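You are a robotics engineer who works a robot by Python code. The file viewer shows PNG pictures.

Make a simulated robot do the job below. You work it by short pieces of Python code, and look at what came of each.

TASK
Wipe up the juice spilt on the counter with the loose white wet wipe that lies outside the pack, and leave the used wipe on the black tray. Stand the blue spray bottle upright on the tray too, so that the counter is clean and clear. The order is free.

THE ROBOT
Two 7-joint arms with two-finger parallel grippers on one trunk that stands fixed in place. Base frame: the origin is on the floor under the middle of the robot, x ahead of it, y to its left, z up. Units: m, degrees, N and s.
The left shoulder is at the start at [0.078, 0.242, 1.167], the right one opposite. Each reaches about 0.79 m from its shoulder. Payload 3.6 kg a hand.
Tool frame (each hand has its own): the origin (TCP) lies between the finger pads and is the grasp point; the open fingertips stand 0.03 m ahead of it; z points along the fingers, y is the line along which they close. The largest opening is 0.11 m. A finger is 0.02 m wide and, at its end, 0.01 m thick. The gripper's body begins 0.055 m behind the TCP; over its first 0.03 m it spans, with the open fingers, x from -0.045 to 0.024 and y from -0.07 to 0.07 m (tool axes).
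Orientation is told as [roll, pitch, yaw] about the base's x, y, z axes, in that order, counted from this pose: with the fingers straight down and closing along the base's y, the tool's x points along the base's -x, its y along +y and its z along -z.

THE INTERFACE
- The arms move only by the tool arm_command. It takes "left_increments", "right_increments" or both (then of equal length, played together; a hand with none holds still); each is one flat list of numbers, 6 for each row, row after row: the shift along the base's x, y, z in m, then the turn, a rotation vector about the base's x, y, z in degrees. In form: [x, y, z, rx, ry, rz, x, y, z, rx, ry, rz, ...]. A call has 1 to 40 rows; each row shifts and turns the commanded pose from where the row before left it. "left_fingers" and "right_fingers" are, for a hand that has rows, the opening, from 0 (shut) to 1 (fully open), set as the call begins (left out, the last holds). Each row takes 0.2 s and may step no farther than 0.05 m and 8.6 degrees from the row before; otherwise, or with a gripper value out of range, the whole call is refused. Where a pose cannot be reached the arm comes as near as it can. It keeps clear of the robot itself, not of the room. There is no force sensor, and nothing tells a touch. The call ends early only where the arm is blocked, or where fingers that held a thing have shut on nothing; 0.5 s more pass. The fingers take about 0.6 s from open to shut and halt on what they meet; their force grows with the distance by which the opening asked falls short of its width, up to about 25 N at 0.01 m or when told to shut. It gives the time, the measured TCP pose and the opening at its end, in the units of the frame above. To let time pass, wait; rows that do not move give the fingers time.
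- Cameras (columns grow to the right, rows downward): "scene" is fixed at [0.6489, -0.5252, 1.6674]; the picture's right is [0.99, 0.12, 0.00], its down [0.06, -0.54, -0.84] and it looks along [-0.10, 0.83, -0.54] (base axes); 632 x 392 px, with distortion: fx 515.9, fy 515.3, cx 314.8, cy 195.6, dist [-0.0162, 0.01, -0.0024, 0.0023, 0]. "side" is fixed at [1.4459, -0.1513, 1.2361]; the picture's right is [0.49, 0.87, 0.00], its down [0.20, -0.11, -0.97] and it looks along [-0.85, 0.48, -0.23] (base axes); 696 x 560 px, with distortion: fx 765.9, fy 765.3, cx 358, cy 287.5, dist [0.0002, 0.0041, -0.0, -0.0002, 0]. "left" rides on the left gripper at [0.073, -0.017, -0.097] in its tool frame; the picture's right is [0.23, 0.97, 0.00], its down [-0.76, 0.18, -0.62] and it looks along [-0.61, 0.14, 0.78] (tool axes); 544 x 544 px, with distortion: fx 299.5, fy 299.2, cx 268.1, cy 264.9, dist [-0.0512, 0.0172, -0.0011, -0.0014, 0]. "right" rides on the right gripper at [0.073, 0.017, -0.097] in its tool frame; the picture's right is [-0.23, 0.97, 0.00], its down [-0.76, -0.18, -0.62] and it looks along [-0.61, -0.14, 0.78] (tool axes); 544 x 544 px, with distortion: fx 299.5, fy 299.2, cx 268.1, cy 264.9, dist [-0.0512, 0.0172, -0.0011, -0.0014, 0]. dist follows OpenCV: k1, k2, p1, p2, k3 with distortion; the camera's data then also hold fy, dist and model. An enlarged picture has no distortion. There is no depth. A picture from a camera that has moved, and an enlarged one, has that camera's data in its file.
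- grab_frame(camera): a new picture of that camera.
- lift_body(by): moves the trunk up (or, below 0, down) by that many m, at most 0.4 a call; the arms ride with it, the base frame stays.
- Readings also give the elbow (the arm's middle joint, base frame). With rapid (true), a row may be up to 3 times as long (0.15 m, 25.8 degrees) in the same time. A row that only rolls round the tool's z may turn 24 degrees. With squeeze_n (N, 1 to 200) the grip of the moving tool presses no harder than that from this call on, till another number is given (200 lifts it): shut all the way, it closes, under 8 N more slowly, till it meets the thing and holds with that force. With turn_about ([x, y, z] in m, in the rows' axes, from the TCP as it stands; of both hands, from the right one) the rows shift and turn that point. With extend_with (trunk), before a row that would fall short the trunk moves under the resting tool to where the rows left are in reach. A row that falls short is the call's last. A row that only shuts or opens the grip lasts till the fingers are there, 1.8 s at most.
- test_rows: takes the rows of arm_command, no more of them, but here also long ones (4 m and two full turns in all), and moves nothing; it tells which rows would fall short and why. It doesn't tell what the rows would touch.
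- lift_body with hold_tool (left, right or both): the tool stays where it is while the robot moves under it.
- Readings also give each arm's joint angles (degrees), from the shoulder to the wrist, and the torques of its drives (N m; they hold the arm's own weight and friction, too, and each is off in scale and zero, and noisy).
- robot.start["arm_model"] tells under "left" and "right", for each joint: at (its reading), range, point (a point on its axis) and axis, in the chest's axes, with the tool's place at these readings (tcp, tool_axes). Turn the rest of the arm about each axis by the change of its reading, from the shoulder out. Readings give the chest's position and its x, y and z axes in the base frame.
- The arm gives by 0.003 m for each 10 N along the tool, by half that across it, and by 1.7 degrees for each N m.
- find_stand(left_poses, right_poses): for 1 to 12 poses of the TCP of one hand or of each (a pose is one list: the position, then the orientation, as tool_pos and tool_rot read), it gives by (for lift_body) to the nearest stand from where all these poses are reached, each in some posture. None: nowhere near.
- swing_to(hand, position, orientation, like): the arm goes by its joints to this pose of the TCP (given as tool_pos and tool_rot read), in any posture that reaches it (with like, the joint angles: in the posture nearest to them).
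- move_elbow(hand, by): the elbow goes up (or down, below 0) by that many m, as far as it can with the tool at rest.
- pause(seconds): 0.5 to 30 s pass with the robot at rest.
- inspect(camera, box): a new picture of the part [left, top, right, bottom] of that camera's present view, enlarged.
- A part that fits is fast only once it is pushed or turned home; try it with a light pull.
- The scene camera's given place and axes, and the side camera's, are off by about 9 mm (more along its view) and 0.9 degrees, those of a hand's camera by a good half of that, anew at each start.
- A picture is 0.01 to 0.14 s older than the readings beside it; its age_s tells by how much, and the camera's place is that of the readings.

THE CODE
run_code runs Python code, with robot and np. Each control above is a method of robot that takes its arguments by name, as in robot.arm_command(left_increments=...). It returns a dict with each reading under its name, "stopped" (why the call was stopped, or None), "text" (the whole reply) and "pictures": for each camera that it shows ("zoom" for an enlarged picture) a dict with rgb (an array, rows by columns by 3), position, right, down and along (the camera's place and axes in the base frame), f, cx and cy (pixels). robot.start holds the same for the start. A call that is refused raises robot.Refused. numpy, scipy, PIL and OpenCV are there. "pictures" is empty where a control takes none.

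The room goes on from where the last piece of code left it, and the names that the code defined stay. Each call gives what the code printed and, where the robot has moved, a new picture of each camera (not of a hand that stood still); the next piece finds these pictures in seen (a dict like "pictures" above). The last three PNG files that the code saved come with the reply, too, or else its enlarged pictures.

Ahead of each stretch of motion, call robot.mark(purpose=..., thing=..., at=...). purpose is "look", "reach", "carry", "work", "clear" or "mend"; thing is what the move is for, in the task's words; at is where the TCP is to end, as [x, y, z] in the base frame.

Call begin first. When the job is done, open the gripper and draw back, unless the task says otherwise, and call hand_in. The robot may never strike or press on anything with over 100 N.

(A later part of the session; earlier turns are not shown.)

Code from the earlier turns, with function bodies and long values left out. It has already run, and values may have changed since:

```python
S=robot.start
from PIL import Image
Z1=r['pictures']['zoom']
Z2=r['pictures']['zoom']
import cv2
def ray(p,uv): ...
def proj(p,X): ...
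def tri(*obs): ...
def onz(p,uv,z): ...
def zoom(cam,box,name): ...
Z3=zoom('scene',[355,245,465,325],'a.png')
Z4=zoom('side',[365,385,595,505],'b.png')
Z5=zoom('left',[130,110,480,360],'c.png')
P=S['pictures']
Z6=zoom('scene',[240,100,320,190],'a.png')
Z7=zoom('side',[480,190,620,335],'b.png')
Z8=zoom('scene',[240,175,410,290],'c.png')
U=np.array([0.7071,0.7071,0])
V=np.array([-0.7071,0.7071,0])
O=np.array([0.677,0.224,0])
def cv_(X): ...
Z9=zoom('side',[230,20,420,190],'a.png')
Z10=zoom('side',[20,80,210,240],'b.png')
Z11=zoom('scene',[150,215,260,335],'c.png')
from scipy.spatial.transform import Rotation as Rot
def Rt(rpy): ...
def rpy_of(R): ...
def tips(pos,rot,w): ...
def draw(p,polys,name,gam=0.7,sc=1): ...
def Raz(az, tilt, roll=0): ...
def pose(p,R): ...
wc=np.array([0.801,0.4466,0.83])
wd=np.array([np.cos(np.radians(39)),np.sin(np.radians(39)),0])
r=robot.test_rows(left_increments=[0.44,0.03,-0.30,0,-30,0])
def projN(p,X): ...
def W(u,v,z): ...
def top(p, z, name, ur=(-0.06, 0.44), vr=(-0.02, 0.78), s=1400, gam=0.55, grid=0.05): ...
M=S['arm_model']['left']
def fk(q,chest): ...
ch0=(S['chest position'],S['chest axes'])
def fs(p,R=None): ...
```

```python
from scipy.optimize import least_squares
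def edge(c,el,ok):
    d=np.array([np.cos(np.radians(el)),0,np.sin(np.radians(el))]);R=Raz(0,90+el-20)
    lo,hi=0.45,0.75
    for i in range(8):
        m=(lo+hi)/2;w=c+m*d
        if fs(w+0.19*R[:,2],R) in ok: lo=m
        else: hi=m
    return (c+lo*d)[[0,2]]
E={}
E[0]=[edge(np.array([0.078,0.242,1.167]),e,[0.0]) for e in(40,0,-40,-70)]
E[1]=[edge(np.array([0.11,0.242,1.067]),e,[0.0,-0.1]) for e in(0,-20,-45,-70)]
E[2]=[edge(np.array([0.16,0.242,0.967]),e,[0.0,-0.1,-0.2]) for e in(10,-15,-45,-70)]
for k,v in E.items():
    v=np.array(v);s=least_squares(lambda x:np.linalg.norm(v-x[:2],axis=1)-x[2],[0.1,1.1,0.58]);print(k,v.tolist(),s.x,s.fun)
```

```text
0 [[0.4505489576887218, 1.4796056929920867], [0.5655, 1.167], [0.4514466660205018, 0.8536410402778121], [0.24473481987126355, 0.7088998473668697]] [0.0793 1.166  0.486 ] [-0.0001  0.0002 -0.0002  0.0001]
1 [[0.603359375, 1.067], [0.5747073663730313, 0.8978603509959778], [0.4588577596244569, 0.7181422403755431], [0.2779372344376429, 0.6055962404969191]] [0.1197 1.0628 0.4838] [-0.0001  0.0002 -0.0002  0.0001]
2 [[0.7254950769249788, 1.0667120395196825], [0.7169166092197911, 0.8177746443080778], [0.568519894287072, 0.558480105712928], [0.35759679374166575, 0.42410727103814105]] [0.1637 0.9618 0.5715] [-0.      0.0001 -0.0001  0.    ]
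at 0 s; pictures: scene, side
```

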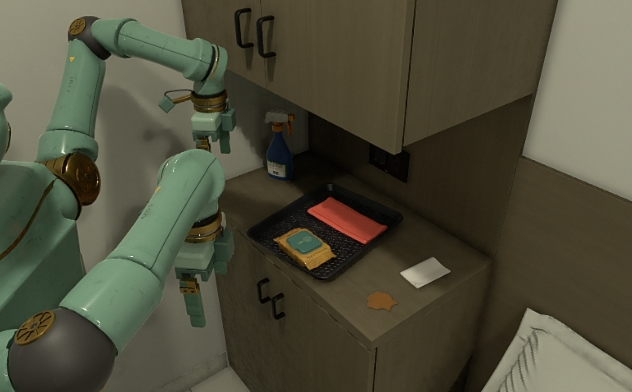

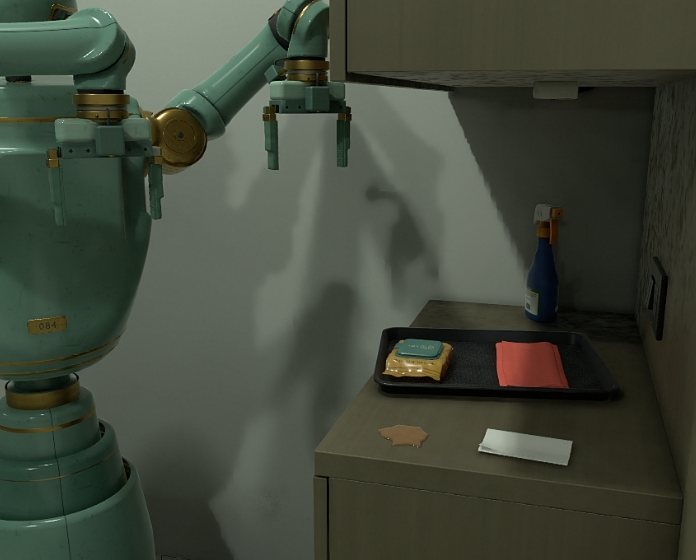

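```python
Zc=zoom('side',[480,320,630,410],'a.png');draw(Zc,[],'a.png',0.6)
Zd=zoom('scene',[300,185,405,252],'b.png');draw(Zd,[],'b.png',0.6)
Ze=zoom('left',[285,235,405,350],'c.png');draw(Ze,[],'c.png',0.6)
```

```text
at 0 s; pictures: a.png, b.png, c.png
```

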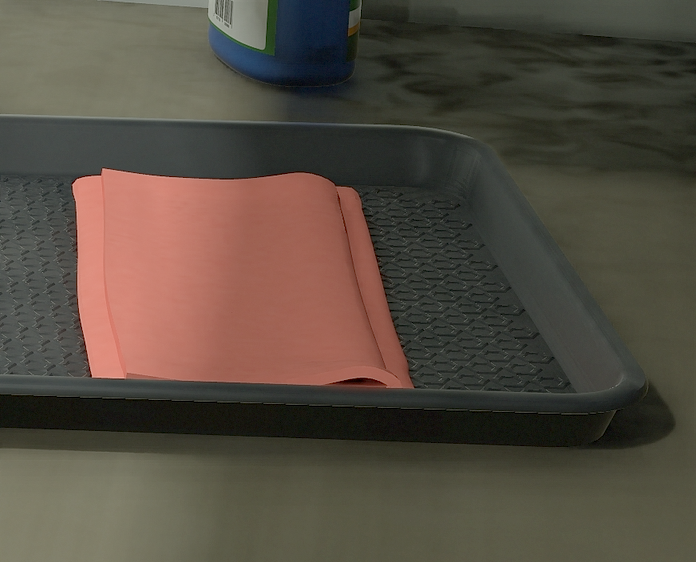

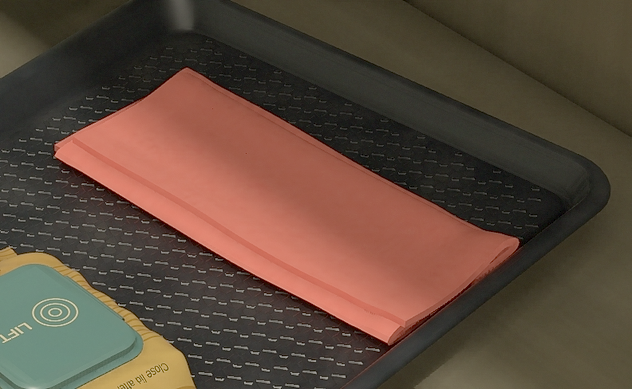

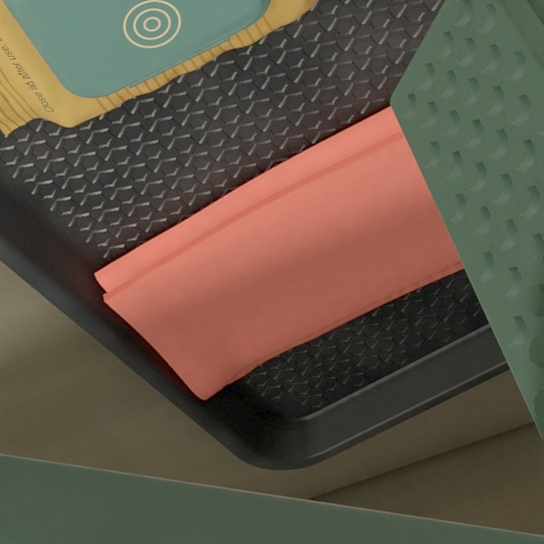

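```python
rng_=np.array(M['range'])
AX=[np.array(a)/np.linalg.norm(a) for a in M['axis']];PT=[np.array(p) for p in M['point']]
def rodr(a,th):
    K=np.array([[0,-a[2],a[1]],[a[2],0,-a[0]],[-a[1],a[0],0]]);return np.eye(3)+np.sin(th)*K+(1-np.cos(th))*K@K
def fk(q,chest):
    Rm=np.eye(3);t=np.zeros(3);pts=[]
    for i in range(7):
        p=PT[i];pts.append(Rm@p+t);Ri=rodr(AX[i],np.radians(q[i]-M['at'][i]));t=t+Rm@(p-Ri@p);Rm=Rm@Ri
    C=np.array(chest[1]).T;c=np.array(chest[0])
    return C@(Rm@np.array(M['tcp'])+t)+c, C@Rm@np.array(M['tool_axes']).T, np.array(pts)@C.T+c
def chest_at(by):
    x=np.interp(-by,[0,.1,.2,.283],[.078,.12,.164,.198]);z=np.interp(-by,[0,.1,.2,.283],[1.167,1.063,.962,.877])
    th=np.arcsin((x-.018)/.36);A=np.array([[np.cos(th),0,-np.sin(th)],[0,1,0],[np.sin(th),0,np.cos(th)]])
    return (np.array([x,0.0008,z])-0.0194*A[0],A)
def swivel(pts):
    s,e,w=pts[1],pts[3],pts[5];n=(w-s)/np.linalg.norm(w-s);up=np.array([0,0,1.])-n*n[2];up/=np.linalg.norm(up);lf=np.cross(up,n)
    return np.degrees(np.arctan2((e-s)@lf,(e-s)@up))
def ik(p,R,chest,q0,sw=None,bounded=False):
    def f(q):
        a,B,pts=fk(q,chest);E=R@B.T
        r=[(a-p)*100,Rot.from_matrix(E).as_rotvec()*20]
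        if sw is not None: r.append([((swivel(pts)-sw+180)%360-180)*0.05])
        else: r.append((q-q0)*1e-3)
        return np.concatenate(r)
    q0=np.array(q0,float)
    if bounded: s=least_squares(f,np.clip(q0,rng_[:,0]+.1,rng_[:,1]-.1),bounds=(rng_[:,0],rng_[:,1]),max_nfev=60)
    else: s=least_squares(f,q0,max_nfev=60)
    return s.x,np.linalg.norm(s.fun[:6])
ch=chest_at(-0.25)
Rw=Raz(39,23,0)
keys={'down':(np.array([0.33,0.387,0.913]),Raz(0,0)),'mid':(np.array([0.55,0.39,0.95]),Raz(20,12)),
'wipe':(wc-0.005*wd-0.03*Rw[:,2],Rw),'spill':(np.array([0.693,0.343,0.832])-0.03*Rw[:,2],Rw),
'drop+':(W(.155,.30,.875),Raz(135,0)),'drop-':(W(.155,.30,.875),Raz(-45,0)),
'bottle':(np.array([0.369,0.865,0.90]),Raz(75,70,180)),'prebottle':(np.array([0.369,0.865,0.90])-0.1*Raz(75,70)[:,2],Raz(75,70,180)),'place':(W(.143,.425,.905),Raz(50,70,180)),'back':(W(.143,.425,.905)-.08*Raz(50,70)[:,2],Raz(50,70,180))}
for k,(p,R) in keys.items():
    print(k)
    for sw in (0,25,50,80,120):
        o=''
        for q0 in ([60,90,-20,90,140,-100,50],[60,90,-20,90,20,100,0]):
            q,e=ik(p,R,ch,q0,sw);q=(q+180)%360-180
            ok=e<.02 and np.all(q>rng_[:,0]) and np.all(q<rng_[:,1])
            o+=' %s %s'%(q.round(0).astype(int),'OK' if ok else ('--' if e<.02 else 'xx'))
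        print('  ',sw,o,cv_(fk(q,ch)[2][3]).round(3))
```

```text
down
   0  [  39 -169  -44  136 -160  -71  -25] -- [  39 -168  -44  136  -20   71  115] -- [-0.396  0.361  1.218]
   25  [  53  174  -32  136 -178  -77    3] -- [ 53 174 -32 136 -41  77 140] -- [-0.378  0.474  1.2  ]
   50  [ 64 154 -23 136 172 -91  31] -- [ 64 154 -23 136 -62  91 157] -- [-0.33   0.565  1.149]
   80  [  75  129  -17  136  173 -117   65] -- [ 75 129 -17 136 -85 117 167] OK [-0.245  0.623  1.058]
   120  [ 107   99  -31  136 -140  180  139] xx [ 107   99  -31  136 -140  180  139] xx [-0.137  0.602  0.942]
mid
   0  [  19  177  -22  103 -161  -66   16] -- [ 19 177 -22 103 -17  66 159] -- [-0.265  0.332  1.215]
   25  [ 24 158  -6 103 173 -72  40] -- [  24  158   -6  103  -46   72 -179] -- [-0.22   0.412  1.198]
   50  [ 23 140  11 103 157 -87  63] OK [  23  140   11  103  -74   87 -167] OK [-0.163  0.468  1.15 ]
   80  [   8  119   43  103  151 -115   89] OK [   8  119   43  103 -106  115 -167] OK [-0.095  0.491  1.064]
   120  [ -49  114  117  103 -176  180  147] xx [ -49  114  117  103 -176  180  147] xx [-0.039  0.452  0.959]
wipe
   0  [ 152   13  172   44 -172  -69   47] -- [ -28  167   -8   44 -172  -69   47] -- [-0.095  0.223  1.058]
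   25  [ 151   21 -165   44  162  -74   58] -- [-29 158  15  44 162 -74  58] -- [-0.076  0.254  1.05 ]
   50  [ 147   29 -140   44  139  -83   68] OK [-33 151  40  44 139 -83  68] -- [-0.057  0.277  1.028]
   80  [ 136   35 -106   44  117  -98   77] OK [-44 145  74  44 117 -98  77] OK [-0.04   0.289  0.989]
   120  [ 119   33  -59   44   90 -118   81] OK [ -61  147  121   44   90 -118   81] OK [-0.035  0.274  0.933]
spill
   0  [177   3 175  91 173 -46  58] -- [ -3 177  -5  91 173 -46  58] -- [-0.191  0.245  1.164]
   25  [ 176   20 -167   91  144  -59   83] -- [ -4 160  13  91 144 -59  83] -- [-0.136  0.305  1.146]
   50  [ 168   36 -145   91  129  -79  100] OK [-12 144  35  91 129 -79 100] OK [-0.083  0.349  1.097]
   80  [ 145   48 -107   91  120 -108  114] OK [ -35  132   73   91  120 -108  114] OK [-0.038  0.366  1.009]
   120  [ 107   43  -50   91  126 -159  140] OK [ -73  137  130   92  126 -159  140] -- [-0.025  0.326  0.883]
drop+
   0  [ 176   22  148   73 -156  -82  121] -- [ 176   22  148   73  -23   82 -106] -- [-0.123  0.335  1.14 ]
   25  [   2  145  -14   73 -180  -86  138] -- [-178   35  166   73  -50   86  -92] -- [-0.11   0.399  1.126]
   50  [  4 131   6  73 162 -98 156] OK [-176   49 -174   73  -78   98  -84] -- [-0.092  0.45   1.087]
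   80  [  -9  115   41   73  150 -121  176] -- [ 171   65 -139   73 -113  121  -86] -- [-0.066  0.481  1.018]
   120  [ 117   69  -58   73  170  180 -133] xx [ 117   69  -58   73  170  180 -133] xx [-0.039  0.463  0.925]
drop-
   0  [ 176   22  148   73 -156  -82  -59] -- [ -4 158 -32  73 -24  82  74] -- [-0.123  0.335  1.14 ]
   25  [-178   35  166   73 -180  -86  -42] -- [  2 145 -14  73 -50  86  88] OK [-0.11   0.399  1.126]
   50  [-176   49 -174   73  162  -98  -24] -- [  4 131   6  73 -78  98  96] OK [-0.092  0.45   1.087]
   80  [ 171   65 -139   73  150 -121   -4] -- [  -9  115   41   73 -113  121   94] OK [-0.066  0.481  1.018]
   120  [117  69 -58  73 170 180  47] xx [ -66  173 -125   75   14  180  -32] xx [-0.074  0.189  0.91 ]
bottle
   0  [-167   39  112   88 -180   22  170] -- [ 13 140 -68  88  12 -22   1] OK [-0.133  0.469  1.125]
   25  [-146   46  117   88 -157   29  122] -- [ 33 133 -63  88  38 -29 -43] OK [-0.168  0.539  1.107]
   50  [-123   54  118   88 -152   42   90] -- [ 57 126 -62  88  49 -42 -69] OK [-0.193  0.598  1.059]
   80  [ -88   63  110   88 -159   57   60] -- [ 92 117 -70  87  51 -57 -89] OK [-0.203  0.639  0.972]
   120  [ -25   66   83   88 -177   75   25] -- [ 155  114  -97   87   45  -75 -113] OK [-0.18   0.626  0.847]
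prebottle
   0  [-160   23  109  111  178   29  168] -- [ 20 157 -71 111  13 -30   3] -- [-0.198  0.432  1.184]
   25  [-140   30  115  111 -160   38  124] -- [ 40 150 -65 111  40 -38 -37] -- [-0.239  0.521  1.163]
   50  [-118   39  118  111 -155   52   91] -- [ 62 141 -62 111  53 -52 -61] OK [-0.263  0.598  1.104]
   80  [ -88   50  115  111 -161   72   60] -- [ 92 130 -65 111  59 -72 -80] OK [-0.264  0.654  0.998]
   120  [-34  59  94 111 178  96  21] -- [ 146  121  -86  111   56  -96 -101] OK [-0.22   0.646  0.847]
place
   0  [-163   15  127  129  162   44  172] -- [ 17 165 -53 129 162  44 172] -- [-0.211  0.381  1.198]
   25  [-146   29  133  129 -178   46  134] -- [  34  151  -47  129 -178   46  134] -- [-0.224  0.489  1.174]
   50  [-126   44  133  129 -167   56  100] -- [-126   44  133  129 -167   56  100] -- [-0.225  0.579  1.108]
   80  [ -92   60  121  129 -167   74   65] -- [ -92   60  121  129 -167   74   65] -- [-0.211  0.638  0.989]
   120  [-13  64  69 129 178 100  22] -- [-13  64  69 129 178 100  22] -- [-0.174  0.613  0.818]
back
   0  [-154    2  125  143  160   42  174] -- [-154    2  125  143  160   42  174] -- [-0.291  0.369  1.221]
   25  [-136   17  132  143 -174   45  133] -- [-136   17  132  143 -174   45  133] -- [-0.303  0.485  1.197]
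   50  [-118   32  134  143 -160   58   98] -- [  62  148  -46  143 -161   58   98] -- [-0.295  0.582  1.129]
   80  [ -90   51  127  143 -161   81   64] -- [ -90   51  127  143 -161   81   64] -- [-0.261  0.649  1.009]
   120  [-23  63  86 143 179 115  19] -- [-23  63  86 143 179 115  19] -- [-0.191  0.629  0.836]
at 0 s; pictures: none, as the robot has not moved
```

```python
from scipy.interpolate import PchipInterpolator, CubicSpline
from scipy.spatial.transform import RotationSpline, Slerp
cur=dict(S)
def here(): return np.array(cur['left_tool_pos']),Rt(cur['left_tool_rot'])
def path(wps,step=0.035,ang=6.5,start=None,nmin=3,ease=True,smooth=True):
    wps=[start or here()]+list(wps)
    Ps=np.array([w[0] for w in wps],float);Rs=Rot.from_matrix(np.array([w[1] for w in wps]))
    d=[max(np.linalg.norm(Ps[i+1]-Ps[i])/step,np.degrees((Rs[i+1]*Rs[i].inv()).magnitude())/ang,1e-3) for i in range(len(wps)-1)]
    T=np.r_[0,np.cumsum(d)]
    fp=PchipInterpolator(T,Ps) if smooth else (lambda t:np.stack([np.interp(t,T,Ps[:,i]) for i in range(3)],1));fr=Slerp(T,Rs)
    n=max(nmin,int(np.ceil(T[-1]+(1.8 if ease else 0))))
    while True:
        w=np.ones(n)
        if ease:
            for i,f in enumerate((0.4,0.75)):
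                if n>2*i+2: w[i]=w[-1-i]=f
        t=np.clip(np.r_[0,np.cumsum(w)]/w.sum()*T[-1],0,T[-1])
        p=fp(t);r=fr(t)
        rows=np.array([np.r_[p[i+1]-p[i],np.degrees((r[i+1]*r[i].inv()).as_rotvec())] for i in range(n)])
        if np.linalg.norm(rows[:,:3],axis=1).max()<0.049 and np.linalg.norm(rows[:,3:],axis=1).max()<8.5: break
        n+=1
    return rows,p,r.as_matrix()
def flat(rows): return [float(x) for x in np.array(rows).ravel()]
def test(rows): print(len(rows),'rows:',robot.test_rows(left_increments=flat(rows))['text'])
def show(r):
    cur.update({k:v for k,v in r.items() if k!='pictures'})
    print('stopped',r['stopped'],'t',r.get('time_s'),'pos',r['left_tool_pos'],'uvz',cv_(r['left_tool_pos']),'rot',r['left_tool_rot'],'w',r['left_grip_width'])
    print(' q',r['left_joint angles'],'tau',r['left_joint torques'],'elbow uvz',cv_(r['left_elbow']))
def go(rows,**k):
    r=robot.arm_command(left_increments=flat(rows),**k);show(r);return r
print('bed corner',tri((P['right'],(212,120)),(P['left'],(68,90))))
print('handle',[cv_(o+d*((-0.015-(o-O)@U)/(d@U))) for o,d in (ray(P['scene'],(263,57)),ray(P['scene'],(239,47)))])
pm=np.array([0.51,0.385,0.98]);Rm_=Raz(15,12)
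for by in (0,-.1,-.2,-.25):
    for sw in (40,55,70,85):
        q,e=ik(pm,Rm_,chest_at(by),[10,130,20,100,150,-95,60],sw);print(by,sw,q.round(0),round(e,3),cv_(fk(q,chest_at(by))[2][3]),cv_(fk(q,chest_at(by))[2][5]))
rows,p,r=path([(np.array([0.41,0.385,1.05]),Raz(7,6)),(pm,Rm_)]);test(rows)
for a,b in zip(p,r): print(cv_(a),cv_(a-0.19*b[:,2]))
```

```text
bed corner (array([ 0.4785, -0.0944,  0.4135]), [0.0063, 0.0063])
handle [array([-0.015 ,  0.3354,  1.3488]), array([-0.015 ,  0.4261,  1.3471])]
0 40 [-29. 138.  12. 104. 126. -49.  59.] 0.0 [-0.1462  0.4617  1.3335] [-0.0385  0.2517  1.1659]
0 55 [-34. 127.  26. 104. 118. -63.  68.] 0.0 [-0.1292  0.4962  1.2916] [-0.0385  0.2517  1.1659]
0 70 [-47. 118.  46. 104. 114. -78.  75.] 0.0 [-0.1176  0.5198  1.2411] [-0.0385  0.2517  1.1659]
0 85 [-71. 112.  78. 104. 111. -94.  80.] 0.0 [-0.1123  0.5309  1.1855] [-0.0385  0.2517  1.1659]
-0.1 40 [ -0. 141.   4. 111. 142. -60.  54.] 0.0 [-0.1747  0.4754  1.2891] [-0.0384  0.2517  1.1659]
-0.1 55 [ -3. 129.  15. 111. 134. -73.  66.] 0.0 [-0.1474  0.5075  1.2464] [-0.0385  0.2517  1.1659]
-0.1 70 [-11. 118.  31. 111. 130. -88.  76.] 0.0 [-0.1232  0.5269  1.1952] [-0.0385  0.2517  1.1659]
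-0.1 85 [ -32.  110.   59.  111.  129. -105.   85.] 0.0 [-0.1039  0.5324  1.1387] [-0.0385  0.2517  1.1659]
-0.2 40 [ 24. 147.  -0. 110. 160. -74.  49.] 0.0 [-0.2096  0.478   1.2232] [-0.0384  0.2517  1.1659]
-0.2 55 [ 23. 135.  10. 110. 153. -86.  63.] 0.0 [-0.1735  0.507   1.1856] [-0.0385  0.2517  1.1659]
-0.2 70 [  18.  124.   23.  110.  149. -100.   76.] 0.0 [-0.1378  0.5224  1.1404] [-0.0385  0.2517  1.1659]
-0.2 85 [   4.  114.   45.  110.  149. -116.   89.] 0.0 [-0.1049  0.5232  1.0906] [-0.0385  0.2517  1.1659]
-0.25 40 [ 34. 150.  -1. 106. 169. -84.  48.] 0.0 [-0.2247  0.4727  1.1822] [-0.0384  0.2517  1.1659]
-0.25 55 [ 33. 138.  10. 106. 162. -94.  62.] 0.0 [-0.1859  0.5002  1.1489] [-0.0385  0.2517  1.1659]
-0.25 70 [  28.  127.   23.  107.  159. -107.   76.] 0.0 [-0.1464  0.5142  1.1088] [-0.0385  0.2517  1.1659]
-0.25 85 [  16.  117.   42.  107.  159. -123.   91.] 0.0 [-0.1087  0.5137  1.0646] [-0.0385  0.2517  1.1659]
10 rows: every row is in reach
[-0.1302  0.3608  1.1634] [-0.1302  0.3613  1.3534]
[-0.1263  0.3565  1.1516] [-0.1276  0.3581  1.3416]
[-0.1183  0.3478  1.1303] [-0.1222  0.3515  1.3202]
[-0.1064  0.3351  1.1035] [-0.1139  0.3415  1.2932]
[-0.0933  0.3213  1.0785] [-0.1043  0.3303  1.268 ]
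[-0.079   0.3067  1.0557] [-0.0936  0.3182  1.2448]
[-0.0634  0.2911  1.0349] [-0.0825  0.3049  1.2234]
[-0.0461  0.2738  1.0156] [-0.07    0.2897  1.2034]
[-0.0274  0.2551  0.998 ] [-0.056   0.2729  1.1849]
[-0.0125  0.2401  0.9859] [-0.0447  0.2592  1.1722]
[-0.0042  0.2319  0.98  ] [-0.0385  0.2517  1.1658]
at 0 s; pictures: scene, side
```

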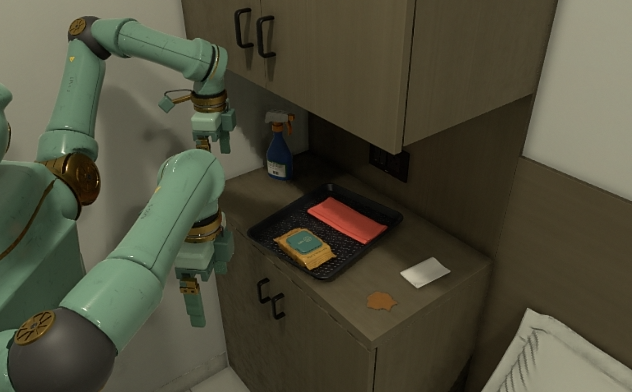

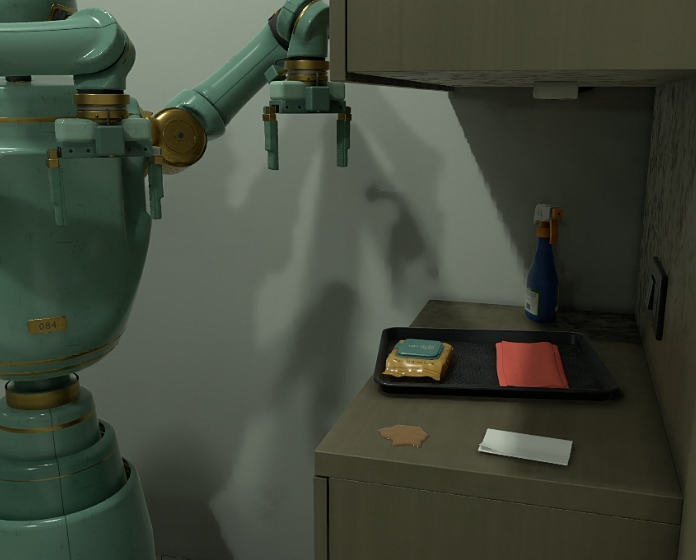

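```python
pm=np.array([0.56,0.375,0.955]);Rm_=Raz(20,20)
rows,p,r=path([(np.array([0.425,0.382,1.04]),Raz(9,9)),(pm,Rm_)]);test(rows)
robot.mark(purpose='reach',thing='loose white wet wipe',at=[0.785,0.435,0.86])
r1=go(rows)
print(r1['text']);print(r1['pictures'].keys())
```

```text
11 rows: every row is in reach
stopped None t 3.3 pos [0.5626, 0.3735, 0.953] uvz [0.0248 0.1866 0.953 ] rot [0.1, -20.0, 19.7] w 0.1102
 q [-43.2, 134.8, 27.4, 98.1, 107.0, -52.3, 78.4] tau [14.24, 3.61, 5.4, -2.89, -0.07, 0.02, -0.05] elbow uvz [-0.1216  0.448   1.2853]
time_s: 3.3
left_tool_pos: [0.5626, 0.3735, 0.953]
left_tool_rot: [0.1, -20.0, 19.7]
left_grip_width: 0.1102
left_joint angles: [-43.2, 134.8, 27.4, 98.1, 107.0, -52.3, 78.4]
left_joint torques: [14.24, 3.61, 5.4, -2.89, -0.07, 0.02, -0.05]
left_elbow: [0.2742, 0.4548, 1.2853]
right_tool_pos: [0.4071, 0.0608, 1.111]
right_tool_rot: [0.0, 0.1, 0.1]
right_grip_width: 0.1099
right_joint angles: [119.0, 2.5, -87.0, 90.0, -108.3, 114.8, -129.3]
right_joint torques: [14.07, 1.74, 6.9, -2.47, 0.04, -0.17, -0.12]
right_elbow: [0.3737, -0.2278, 1.2739]
left joints allow a turn about the tool's z of: [250.0, -100.0]
trunk travel left (down, up): [-0.283, 0.48]
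chest position: [0.0584, 0.0008, 1.1698]
chest axes: [[0.9865, -0.0001, -0.1638], [0.0, 1.0, -0.0002], [0.1638, 0.0002, 0.9865]]
dict_keys([])
at 3 s; pictures: scene, left, side
```

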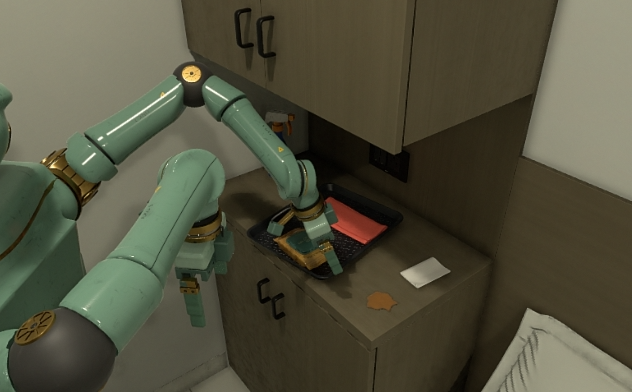

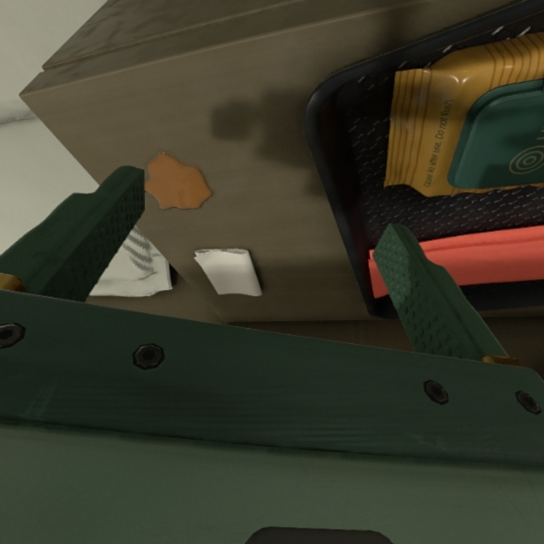

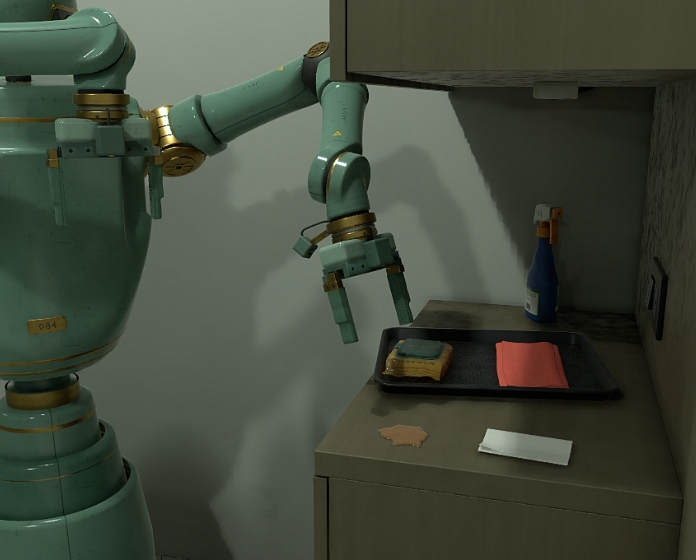

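```python
L1=seen['left'];st1=dict(cur)
Y1=zoom('left',[130,140,300,310],'a.png')
Y2=zoom('side',[305,250,430,355],'b.png')
Y3=zoom('scene',[270,205,370,285],'c.png')
T1=tips(cur['left_tool_pos'],cur['left_tool_rot'],.11)
draw(Y2,T1,'b.png');draw(Y3,T1,'c.png')
for z in (Y2,Y3,Y1,L1): print([[proj(z,X).round(1).tolist() for X in t] for t in T1])
for st,L in((S,P['left']),(st1,L1)):
    R=Rt(st['left_tool_rot']);print(R.T@(L['position']-np.array(st['left_tool_pos'])),R.T@L['right'],R.T@L['down'],R.T@L['along'])
```

```text
[[[304.9, 491.0], [248.3, 502.2], [221.8, 511.5], [278.4, 500.3]], [[572.4, 396.5], [516.7, 408.0], [539.2, 400.1], [594.8, 388.6]]]
[[[410.1, 310.3], [369.1, 328.1], [374.7, 342.8], [416.0, 324.8]], [[350.5, 163.1], [312.5, 179.6], [307.8, 167.2], [345.5, 150.8]]]
[[[76.0, 243.4], [75.2, 120.5], [1.0, 104.6], [8.1, 230.1]], [[742.4, 374.3], [796.1, 275.1], [854.1, 287.5], [796.6, 384.9]]]
[[[152.8, 215.7], [152.8, 177.2], [129.8, 172.4], [131.7, 211.6]], [[362.8, 256.9], [379.5, 225.7], [397.4, 229.7], [379.7, 260.2]]]
[ 0.0704 -0.0177 -0.0972] [ 0.2274  0.9738 -0.0026] [-0.7622  0.1764 -0.6229] [-0.6061  0.1437  0.7824]
[ 0.072  -0.0169 -0.0982] [ 0.2287  0.9735 -0.0013] [-0.7626  0.1783 -0.6218] [-0.605   0.1433  0.7832]
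at 3 s; pictures: a.png, b.png, c.png
```

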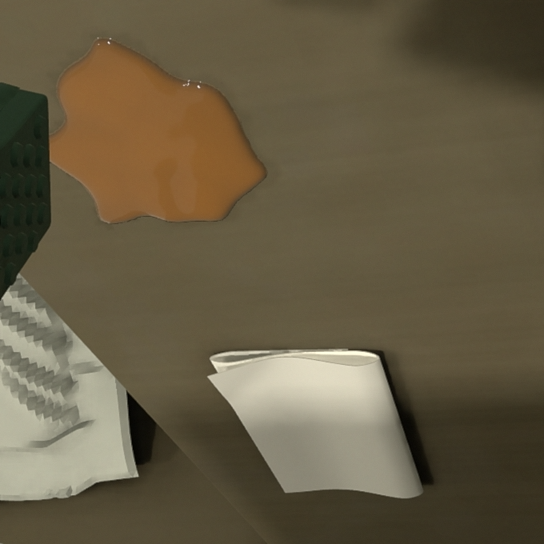

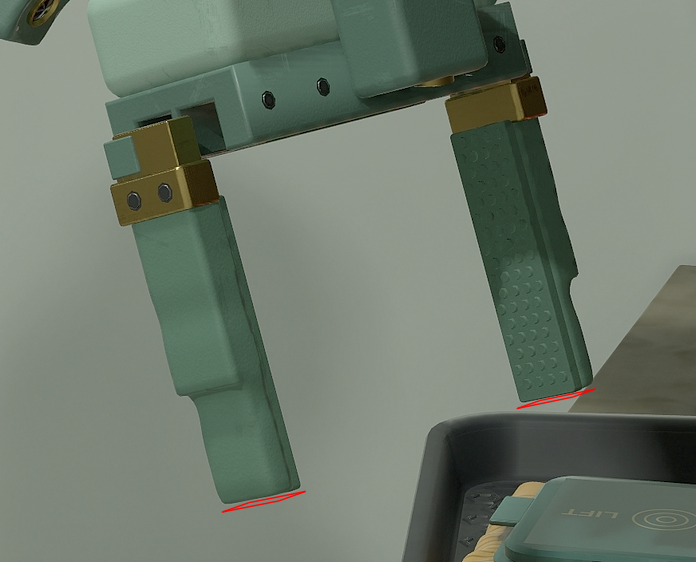

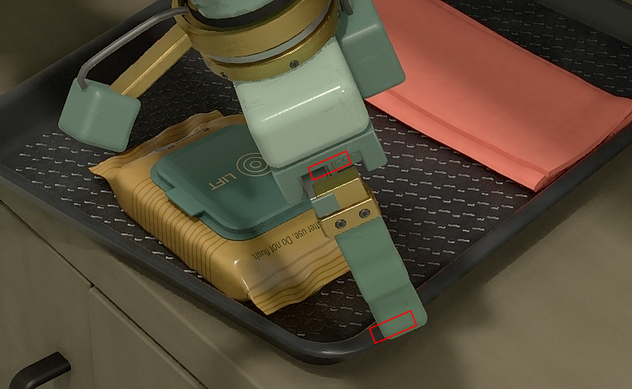

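```python
robot.mark(purpose='reach',thing='loose white wet wipe',at=[0.785,0.435,0.86])
r=robot.lift_body(by=-0.275,hold_tool='left');show(r);print(r['text'])
```

```text
stopped None t 8.0 pos [0.5614, 0.3738, 0.9548] uvz [0.0242 0.1877 0.9548] rot [0.1, -20.0, 19.7] w 0.1102
 q [25.6, 129.6, 26.2, 106.7, 147.8, -97.5, 79.5] tau [7.31, 7.41, 5.15, -4.18, -0.16, 0.1, -0.07] elbow uvz [-0.1322  0.4857  1.0926]
time_s: 8.0
left_tool_pos: [0.5614, 0.3738, 0.9548]
left_tool_rot: [0.1, -20.0, 19.7]
left_grip_width: 0.1102
left_joint angles: [25.6, 129.6, 26.2, 106.7, 147.8, -97.5, 79.5]
left_joint torques: [7.31, 7.41, 5.15, -4.18, -0.16, 0.1, -0.07]
left_elbow: [0.2401, 0.474, 1.0926]
right_tool_pos: [0.407, 0.0604, 0.8357]
right_tool_rot: [0.0, 0.0, 0.1]
right_grip_width: 0.1099
right_joint angles: [146.2, 1.4, -83.7, 110.0, -96.7, 105.8, -104.1]
right_joint torques: [10.81, 3.23, 5.96, -3.4, -0.03, -0.25, -0.14]
right_elbow: [0.4752, -0.2192, 1.0248]
trunk travel left (down, up): [-0.008, 0.755]
chest position: [0.1813, 0.0009, 0.8966]
chest axes: [[0.864, -0.0001, -0.5035], [0.0, 1.0, -0.0002], [0.5035, 0.0002, 0.864]]
at 8 s; pictures: scene, right, side
```

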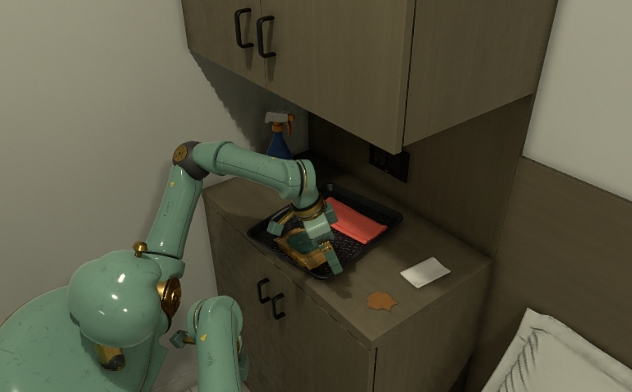

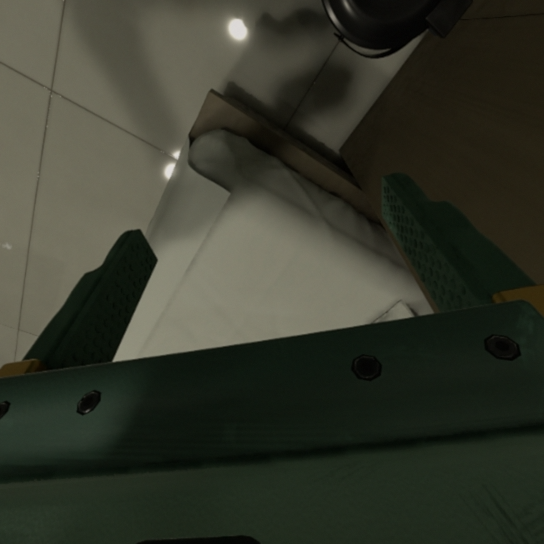

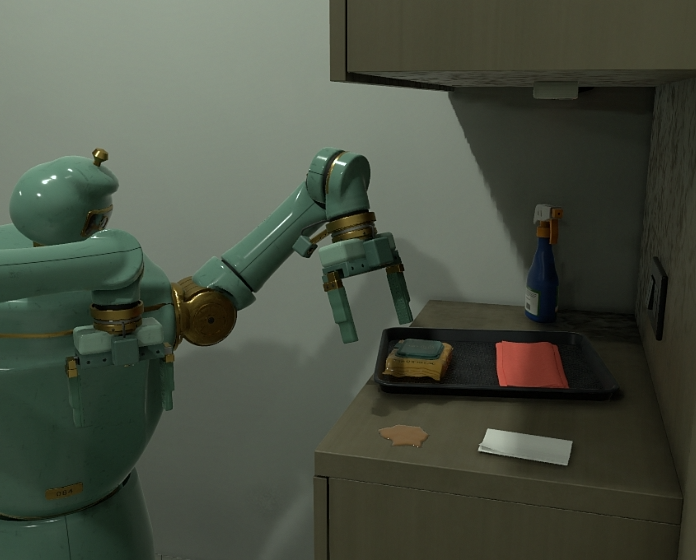

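```python
CAM={'left':np.array([0.073,-0.017,-0.097]),'right':np.array([0.073,0.017,-0.097])}
def tcp_cam(st,L,h='left'):
    R=Rt(st[h+'_tool_rot']);return L['position']-R@CAM[h],R
STN={'l0':tcp_cam(S,P['left']),'r0':tcp_cam(S,P['right'],'right'),'l1':tcp_cam(st1,L1)}
# fingertip corners: (camera, picture, station, x sign, side, outer?, pixel)
FO=[('side',Z9,'l0',-1,-1,0,(194.5,495)),('side',Z9,'l0',1,1,0,(387,484)),
('side',Z10,'r0',-1,-1,0,(178,511)),('side',Z10,'r0',1,1,0,(472,484)),
('side',Y2,'l1',-1,-1,0,(300,487)),('side',Y2,'l1',1,1,0,(521,402)),
('scene',Z11,'r0',1,-1,1,(272,360)),('scene',Z11,'r0',-1,-1,1,(315,364)),('scene',Z11,'r0',-1,1,0,(384,192)),
('scene',Y3,'l1',1,-1,1,(388,342)),('scene',Y3,'l1',-1,-1,1,(429,324)),
('scene',Z6,'l0',-1,1,0,(98,232)),('scene',Z6,'l0',1,1,0,(60,230)),
('left',L1,'l1',1,-1,0,(144.5,169)),('left',L1,'l1',-1,-1,0,(145,210)),('left',L1,'l1',1,1,0,(388,223)),('left',L1,'l1',-1,1,0,(372,256))]
CP={'wA':[('scene',Z3,(268,133)),('side',Z4,(372,231)),('left',Y1,(380,358))],
'wB':[('scene',Z3,(425,58)),('side',Z4,(628,268)),('left',Y1,(422,494))],
'wC':[('scene',Z3,(511,127)),('side',Z4,(612,340)),('left',Y1,(286,492))],
'wD':[('scene',Z3,(354,208)),('side',Z4,(342,298)),('left',Y1,(210,357))],
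'wE':[('side',Z4,(344,279)),('left',Y1,(208,376))],
'_s1':[('scene',Z3,(255,282)),('side',Z4,(167,288)),('left',Y1,(103,222)),('left',Z5,(114,376))],
'_s2':[('scene',Z3,(212,321)),('side',Z4,(81,284)),('left',Z5,(95,362))],
'_s3':[('scene',Z3,(110,298)),('side',Z4,(40,236)),('left',Y1,(104,38))],
'_s4':[('scene',Z3,(152,225)),('left',Y1,(267,174)),('left',Z5,(143,355))],
'_cFR':[('scene',Z1,(328,374)),('side',Z2,(45,447)),('left',Z5,(26,329)),('left',L1,(20,95))],
'_cBR':[('scene',Z1,(505,256)),('side',Z2,(652,527))],'_cBL':[('scene',Z6,(440,216)),('side',Z7,(674,480))],
'lid':[('scene',Z8,(257,215)),('side',Z2,(230,276)),('left',Z5,(289,277)),('left',L1,(530,160))],
'pFR':[('scene',Z8,(262,320)),('side',Z4,(52,64)),('left',Z5,(199,263)),('left',L1,(396,72))],
'pBR':[('scene',Z8,(355,274)),('side',Z4,(226,84)),('left',Z5,(241,314)),('left',L1,(385,186))],
'pFL':[('scene',Z8,(142,219)),('left',Z5,(334,187))],'pBL':[('scene',Z8,(231,178)),('left',Z5,(367,254))],
'noz':[('scene',Z6,(376,75)),('side',Z7,(383,92))]}
def corr(p,c):
    A=np.stack([p['right'],p['down'],p['along']],1);B=A@Rot.from_rotvec(c[3:]).as_matrix()
    q=dict(p);q['position']=p['position']+A@c[:3];q['right'],q['down'],q['along']=B.T;return q
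def bundle():
    names=list(CP);X0=np.array([tri(*[(p,uv) for _,p,uv in CP[n]])[0] for n in names])
    def un(x): return {'scene':x[:6],'side':x[6:12],'left':x[12:18]},x[18],x[19:21],x[21:].reshape(-1,3)
    def f(x):
        C,h,g,X=un(x);r=[]
        for k,s in(('scene',1),('side',1),('left',.6)):
            r+=list(C[k][:3]/(np.array([.005,.005,.008])*s))+list(C[k][3:]/(np.radians(.55)*s))
        r+=list(g/.001)
        for cam,p,st,sx,sy,o,uv in FO:
            t,R=STN[st][:2];w=STN[st][2] if len(STN[st])>2 else .11
            Xp=t+R@np.array([.01*sx,sy*(w/2+(.01 if o else g[0])),.03+g[1]]);q=corr(p,C[cam])
            r+=list((projN(q,Xp)[0]-uv)/p['f']*np.linalg.norm(Xp-q['position'])/(.0006 if cam=='left' else .001))
        for n,Xp in zip(names,X):
            for cam,p,uv in CP[n]:
                q=corr(p,C[cam]);d=np.linalg.norm(Xp-q['position'])/p['f'];r+=list((projN(q,Xp)[0]-uv)*d/np.hypot(.0007,d))
            if n[0]=='_': r.append((Xp[2]-h)/.0005)
        return np.array(r)
    s=least_squares(f,np.r_[np.zeros(18),.828,0,0,X0.ravel()],loss='soft_l1',x_scale=.001)
    C,h,g,X=un(s.x);cov=np.linalg.inv(s.jac.T@s.jac)
    print('rms',np.sqrt(np.mean(s.fun**2)),'h',h,'+-',np.sqrt(cov[18,18]),'g',g)
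    for k in C: print(k,C[k][:3],np.degrees(C[k][3:]))
    for n,Xp in zip(names,X): print(n,Xp,cv_(Xp))
    return C,h,dict(zip(names,X))
CC,H,XP=bundle()
```

```text
rms 0.5257483311022432 h 0.8265828615563853 +- 0.0011296705780175428 g [0.0007 0.0002]
scene [0.0031 0.0014 0.0071] [ 0.0217 -0.398   0.2155]
side [ 0.0002 -0.0011  0.009 ] [-0.1121  0.0169 -0.3   ]
left [-0.0007  0.0016  0.009 ] [-0.1542 -0.0274 -0.0785]
wA [0.7326 0.4427 0.8317] [0.194  0.1153 0.8317]
wB [0.8133 0.5089 0.833 ] [0.2979 0.1051 0.833 ]
wC [0.8538 0.461  0.8316] [0.2926 0.0425 0.8316]
wD [0.7737 0.3946 0.8299] [0.189  0.0523 0.8299]
wE [0.7733 0.3954 0.8377] [0.1893 0.0531 0.8377]
_s1 [0.727  0.3425 0.8268] [0.1191 0.0484 0.8268]
_s2 [0.7066 0.3152 0.8266] [0.0854 0.0435 0.8266]
_s3 [0.6595 0.3241 0.8266] [0.0584 0.0832 0.8266]
_s4 [0.678  0.3754 0.8267] [0.1078 0.1063 0.8267]
_cFR [0.6714 0.2275 0.8263] [-0.0015  0.0064  0.8263]
_cBR [0.964  0.5184 0.8264] [0.4111 0.0053 0.8264]
_cBL [0.4281 1.0558 0.8267] [0.4121 0.7642 0.8267]
lid [0.4992 0.5066 0.8644] [0.0742 0.3256 0.8644]
pFR [0.5172 0.4152 0.8424] [0.0222 0.2482 0.8424]
pBR [0.5763 0.4776 0.8395] [0.1081 0.2506 0.8395]
pFL [0.4075 0.5222 0.8406] [0.0203 0.4015 0.8406]
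pBL [0.4678 0.5848 0.8395] [0.1072 0.403  0.8395]
noz [0.4154 0.8482 1.0405] [0.2564 0.6263 1.0405]
at 8 s; pictures: none, as the robot has not moved
```

```python
def sense():
    r=robot.grab_frame(camera='left');L=r['pictures']['left']
    A=np.stack([L['right'],L['down'],L['along']],1);R=A@ACAM.T
    u,_,vt=np.linalg.svd(R);R=u@vt
    return L['position']-R@CAM['left'],R
ACAM=np.array([[0.228,0.9737,-0.001],[-0.7622,0.178,-0.6224],[-0.6058,0.1428,0.7827]]).T
CMD=sense();print(CMD[0],rpy_of(CMD[1]))
def here(): return CMD
def go(rows,**k):
    global CMD
    r=robot.arm_command(left_increments=flat(rows),**k);show(r)
    p,R=CMD
    for w in np.array(rows): p=p+w[:3];R=Rot.from_rotvec(np.radians(w[3:])).as_matrix()@R
    CMD=(p,R);s=sense();print(' cmd',p,rpy_of(R).round(1),' cam-derived',s[0],rpy_of(s[1]).round(1))
    return r
chN=(cur['chest position'],cur['chest axes'])
wc=np.array([0.7934,0.4518,0.829])
def tcp_edge(e,R): return np.array(e)-R@np.array([0.01,0,0.03])
for t in (14,16,18,20,22,25):
    Rw=Raz(39.5,t);pg=tcp_edge(wc-0.008*wd,Rw);pp=pg-0.04*Rw[:,2]
    rows=np.r_[path([(pp,Rw)])[0],path([(pg,Rw)],start=(pp,Rw))[0]]
    print(t,pg,end=' ');test(rows)
    q,e=ik(pg,Rw,chN,[-30,145,60,50,120,-95,75],80);print(q.round(0),e)
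```

```text
[0.5621 0.3743 0.9545] [  0.1429 -20.1051  19.7167]
14 [0.7891 0.4483 0.8605] 12 rows: left hand would fall short: row 8, 9 (row 8: joint 2 at its end (1 is at the shoulder); short by 0.006 m and 1.0 degrees; another posture of the arm reaches the last pose; with extend_with the robot looks for a place from which the rows are in reach)
[ -42.  158.   72.   11.  134. -111.   63.] 0.069736694642489
16 [0.7882 0.4476 0.8606] 12 rows: left hand would fall short: row 9 (row 9: joint 2 at its end (1 is at the shoulder); short by 0.011 m and 1.0 degrees; another posture of the arm reaches the last pose; with extend_with the robot looks for a place from which the rows are in reach)
[ -40.  150.   74.   28.  129. -109.   70.] 4.543324843138873e-12
18 [0.7874 0.4469 0.8606] 12 rows: every row is in reach
[ -39.  147.   73.   35.  126. -106.   74.] 2.176145656579306e-09
20 [0.7865 0.4462 0.8606] 12 rows: every row is in reach
[ -38.  145.   73.   41.  124. -104.   76.] 2.4893453090601026e-12
22 [0.7857 0.4455 0.8606] 12 rows: every row is in reach
[ -37.  143.   73.   46.  121. -102.   78.] 8.007185135526495e-14
25 [0.7844 0.4445 0.8604] 12 rows: every row is in reach
[-36. 140.  72.  52. 117. -99.  81.] 1.2642458655176993e-13
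at 8 s; pictures: scene, side
```

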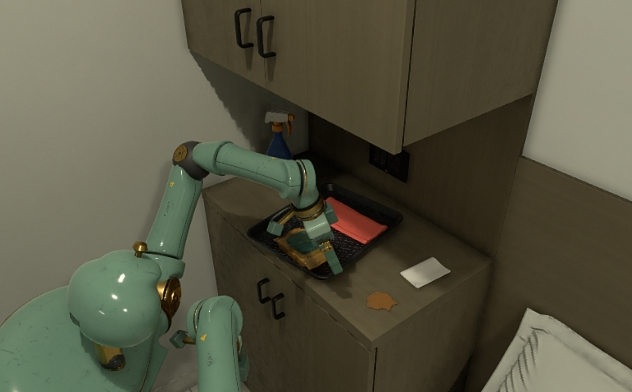

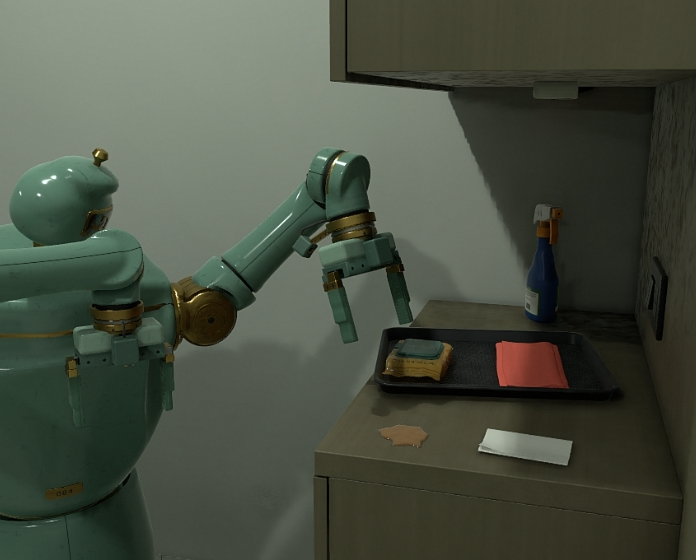

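```python
Rw=Raz(39.5,20);pg=tcp_edge(wc-0.008*wd,Rw);pp=pg-0.025*Rw[:,2]
rows=path([(np.array([0.69,0.395,0.925]),Raz(32,20)),(pp,Rw)])[0];test(rows)
robot.mark(purpose='reach',thing='loose white wet wipe',at=flat(pg))
go(rows,left_fingers=0.04/0.11)
L2=robot.grab_frame(camera='left')['pictures']['left'];st2=sense()
Y4=zoom('side',[465,380,590,480],'a.png')
Y5=zoom('scene',[385,235,465,295],'b.png')
```

```text
9 rows: every row is in reach
stopped None t 10.3 pos [0.7787, 0.4406, 0.8827] uvz [0.2251 0.0812 0.8827] rot [0.1, -19.9, 39.9] w 0.04
 q [-30.5, 145.9, 60.2, 42.9, 133.0, -102.3, 75.8] tau [17.55, 2.64, 3.98, -2.19, -0.25, 0.19, 0.01] elbow uvz [-0.0421  0.2867  1.0052]
 cmd [0.7799 0.4408 0.8841] [  0.  -20.   39.5]  cam-derived [0.7801 0.4406 0.8832] [  0.1 -20.1  39.8]
at 10 s; pictures: scene, left, side, a.png, b.png
```

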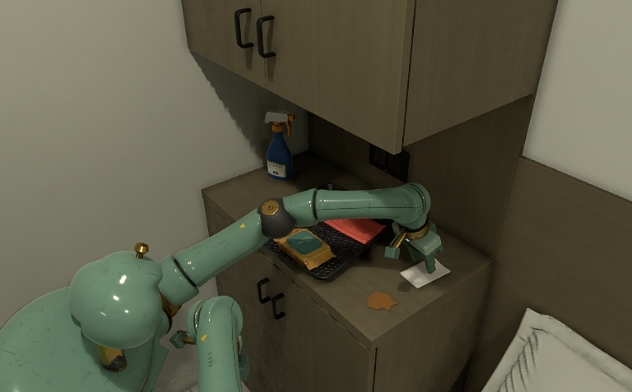

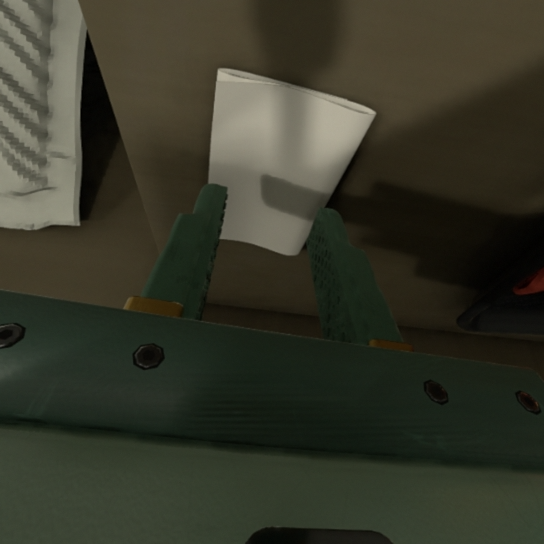

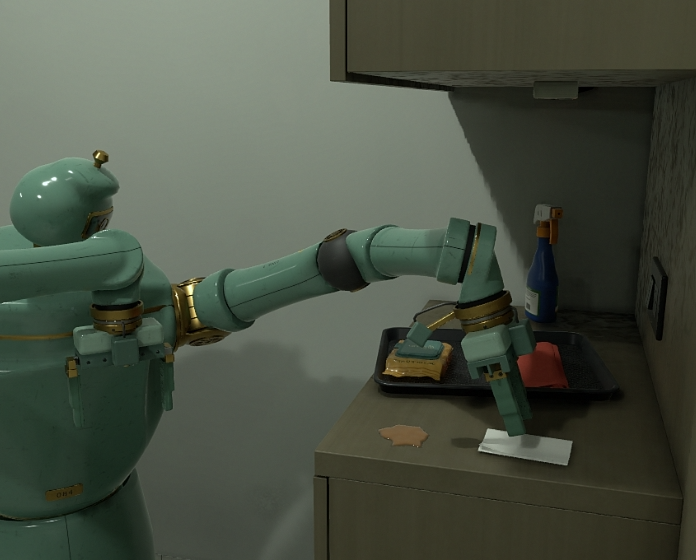

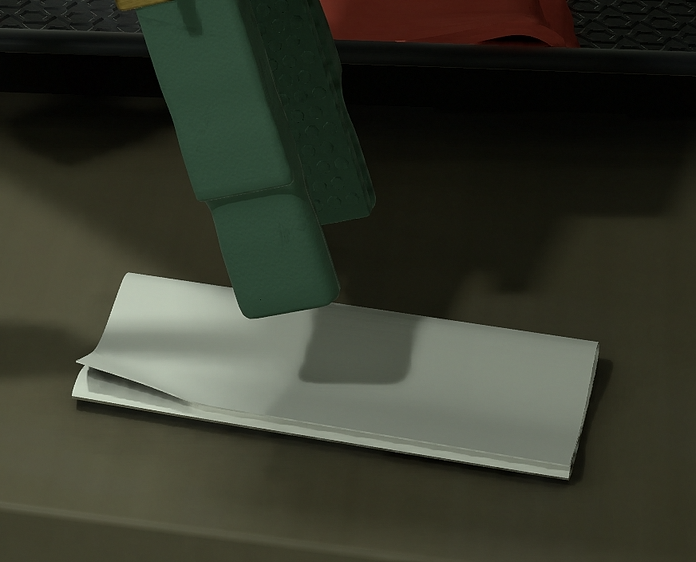

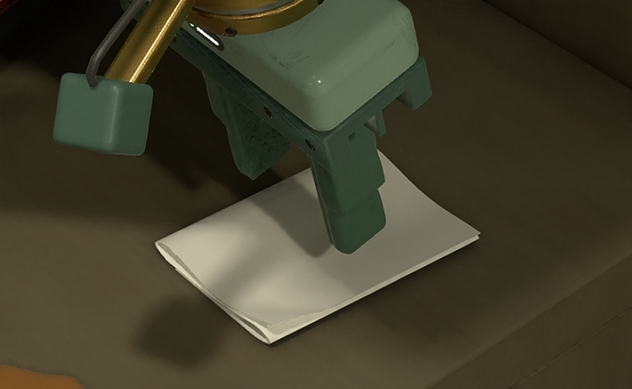

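```python
STN['l2']=(st2[0],st2[1],0.04)
FO+=[('side',Y4,'l2',1,-1,1,(244,320)),('side',Y4,'l2',-1,-1,1,(336,304)),('side',Y4,'l2',-1,1,0,(371,217)),
('scene',Y5,'l2',1,-1,1,(347,257)),('scene',Y5,'l2',-1,-1,1,(387,224)),
('left',L2,'l2',1,-1,0,(227,187)),('left',L2,'l2',1,1,0,(319,208))]
CP['wA'].append(('left',L2,(375,114)));CP['wB'].append(('left',L2,(298,254)));CP['wD'].append(('left',L2,(218,69)));CP['wE'].append(('left',L2,(217,81)))
CC,H,XP=bundle()
c=np.mean([XP[k] for k in('wA','wB','wC','wD')],0);print(c,Rw.T@(c-st2[0]))
for k in('wA','wB','wC','wD'): print(st2[1].T@(XP[k]-st2[0]))
```

```text
rms 0.5361797973772175 h 0.82611028330902 +- 0.0010053659788310306 g [0.0008 0.    ]
scene [0.0041 0.0009 0.0062] [-0.0111 -0.4357  0.303 ]
side [0.0002 0.0004 0.0083] [-0.0418  0.0161 -0.2198]
left [-0.0006  0.0017  0.0088] [-0.0653 -0.0535 -0.0513]
wA [0.733  0.4424 0.8311] [0.194  0.1148 0.8311]
wB [0.8132 0.5088 0.8321] [0.2977 0.1051 0.8321]
wC [0.854  0.4607 0.8309] [0.2925 0.0423 0.8309]
wD [0.7736 0.3943 0.8293] [0.1887 0.0521 0.8293]
wE [0.7732 0.3952 0.8371] [0.189  0.053  0.8371]
_s1 [0.727  0.3422 0.8263] [0.119  0.0482 0.8263]
_s2 [0.7066 0.3149 0.8261] [0.0852 0.0434 0.8261]
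_s3 [0.6594 0.3239 0.8262] [0.0582 0.0831 0.8262]
_s4 [0.678  0.3752 0.8262] [0.1076 0.1062 0.8262]
_cFR [0.6712 0.2271 0.8259] [-0.0019  0.0063  0.8259]
_cBR [0.9647 0.5174 0.8259] [0.4109 0.0041 0.8259]
_cBL [0.428  1.0561 0.8263] [0.4123 0.7644 0.8263]
lid [0.499  0.5068 0.8642] [0.0741 0.3258 0.8642]
pFR [0.5168 0.4153 0.8421] [0.022  0.2485 0.8421]
pBR [0.5761 0.4776 0.8391] [0.108  0.2507 0.8391]
pFL [0.4071 0.5223 0.8403] [0.0201 0.4018 0.8403]
pBL [0.4676 0.5849 0.8391] [0.1071 0.4033 0.8391]
noz [0.4156 0.8485 1.0403] [0.2568 0.6264 1.0403]
[0.7935 0.4516 0.8309] [0.0017 0.     0.0551]
[0.0508 0.0315 0.0369]
[-0.0474  0.0312  0.0718]
[-0.0474 -0.0318  0.0731]
[ 0.051  -0.0314  0.0387]
at 10 s; pictures: none, as the robot has not moved
```

```python
pg=tcp_edge(np.array([0.7934,0.4518,0.8285])-0.007*wd,Rw)
rows=path([(pg,Rw)],step=0.015)[0];test(rows)
go(rows)
Y4=zoom('side',[465,380,590,480],'a.png')
Y5=zoom('left',[170,50,420,300],'b.png')
```

```text
4 rows: every row is in reach
stopped None t 11.4 pos [0.7867, 0.4467, 0.8589] uvz [0.235  0.0799 0.8589] rot [0.1, -20.1, 39.8] w 0.04
 q [-33.3, 146.0, 60.0, 41.6, 131.4, -98.7, 73.6] tau [17.75, 2.99, 3.88, -2.33, -0.13, 0.12, 0.0] elbow uvz [-0.039   0.2812  0.9915]
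 cmd [0.7873 0.4468 0.8601] [ -0.  -20.   39.5]  cam-derived [0.7872 0.4463 0.8592] [  0.1 -20.2  39.8]
at 11 s; pictures: scene, left, side, a.png, b.png
```

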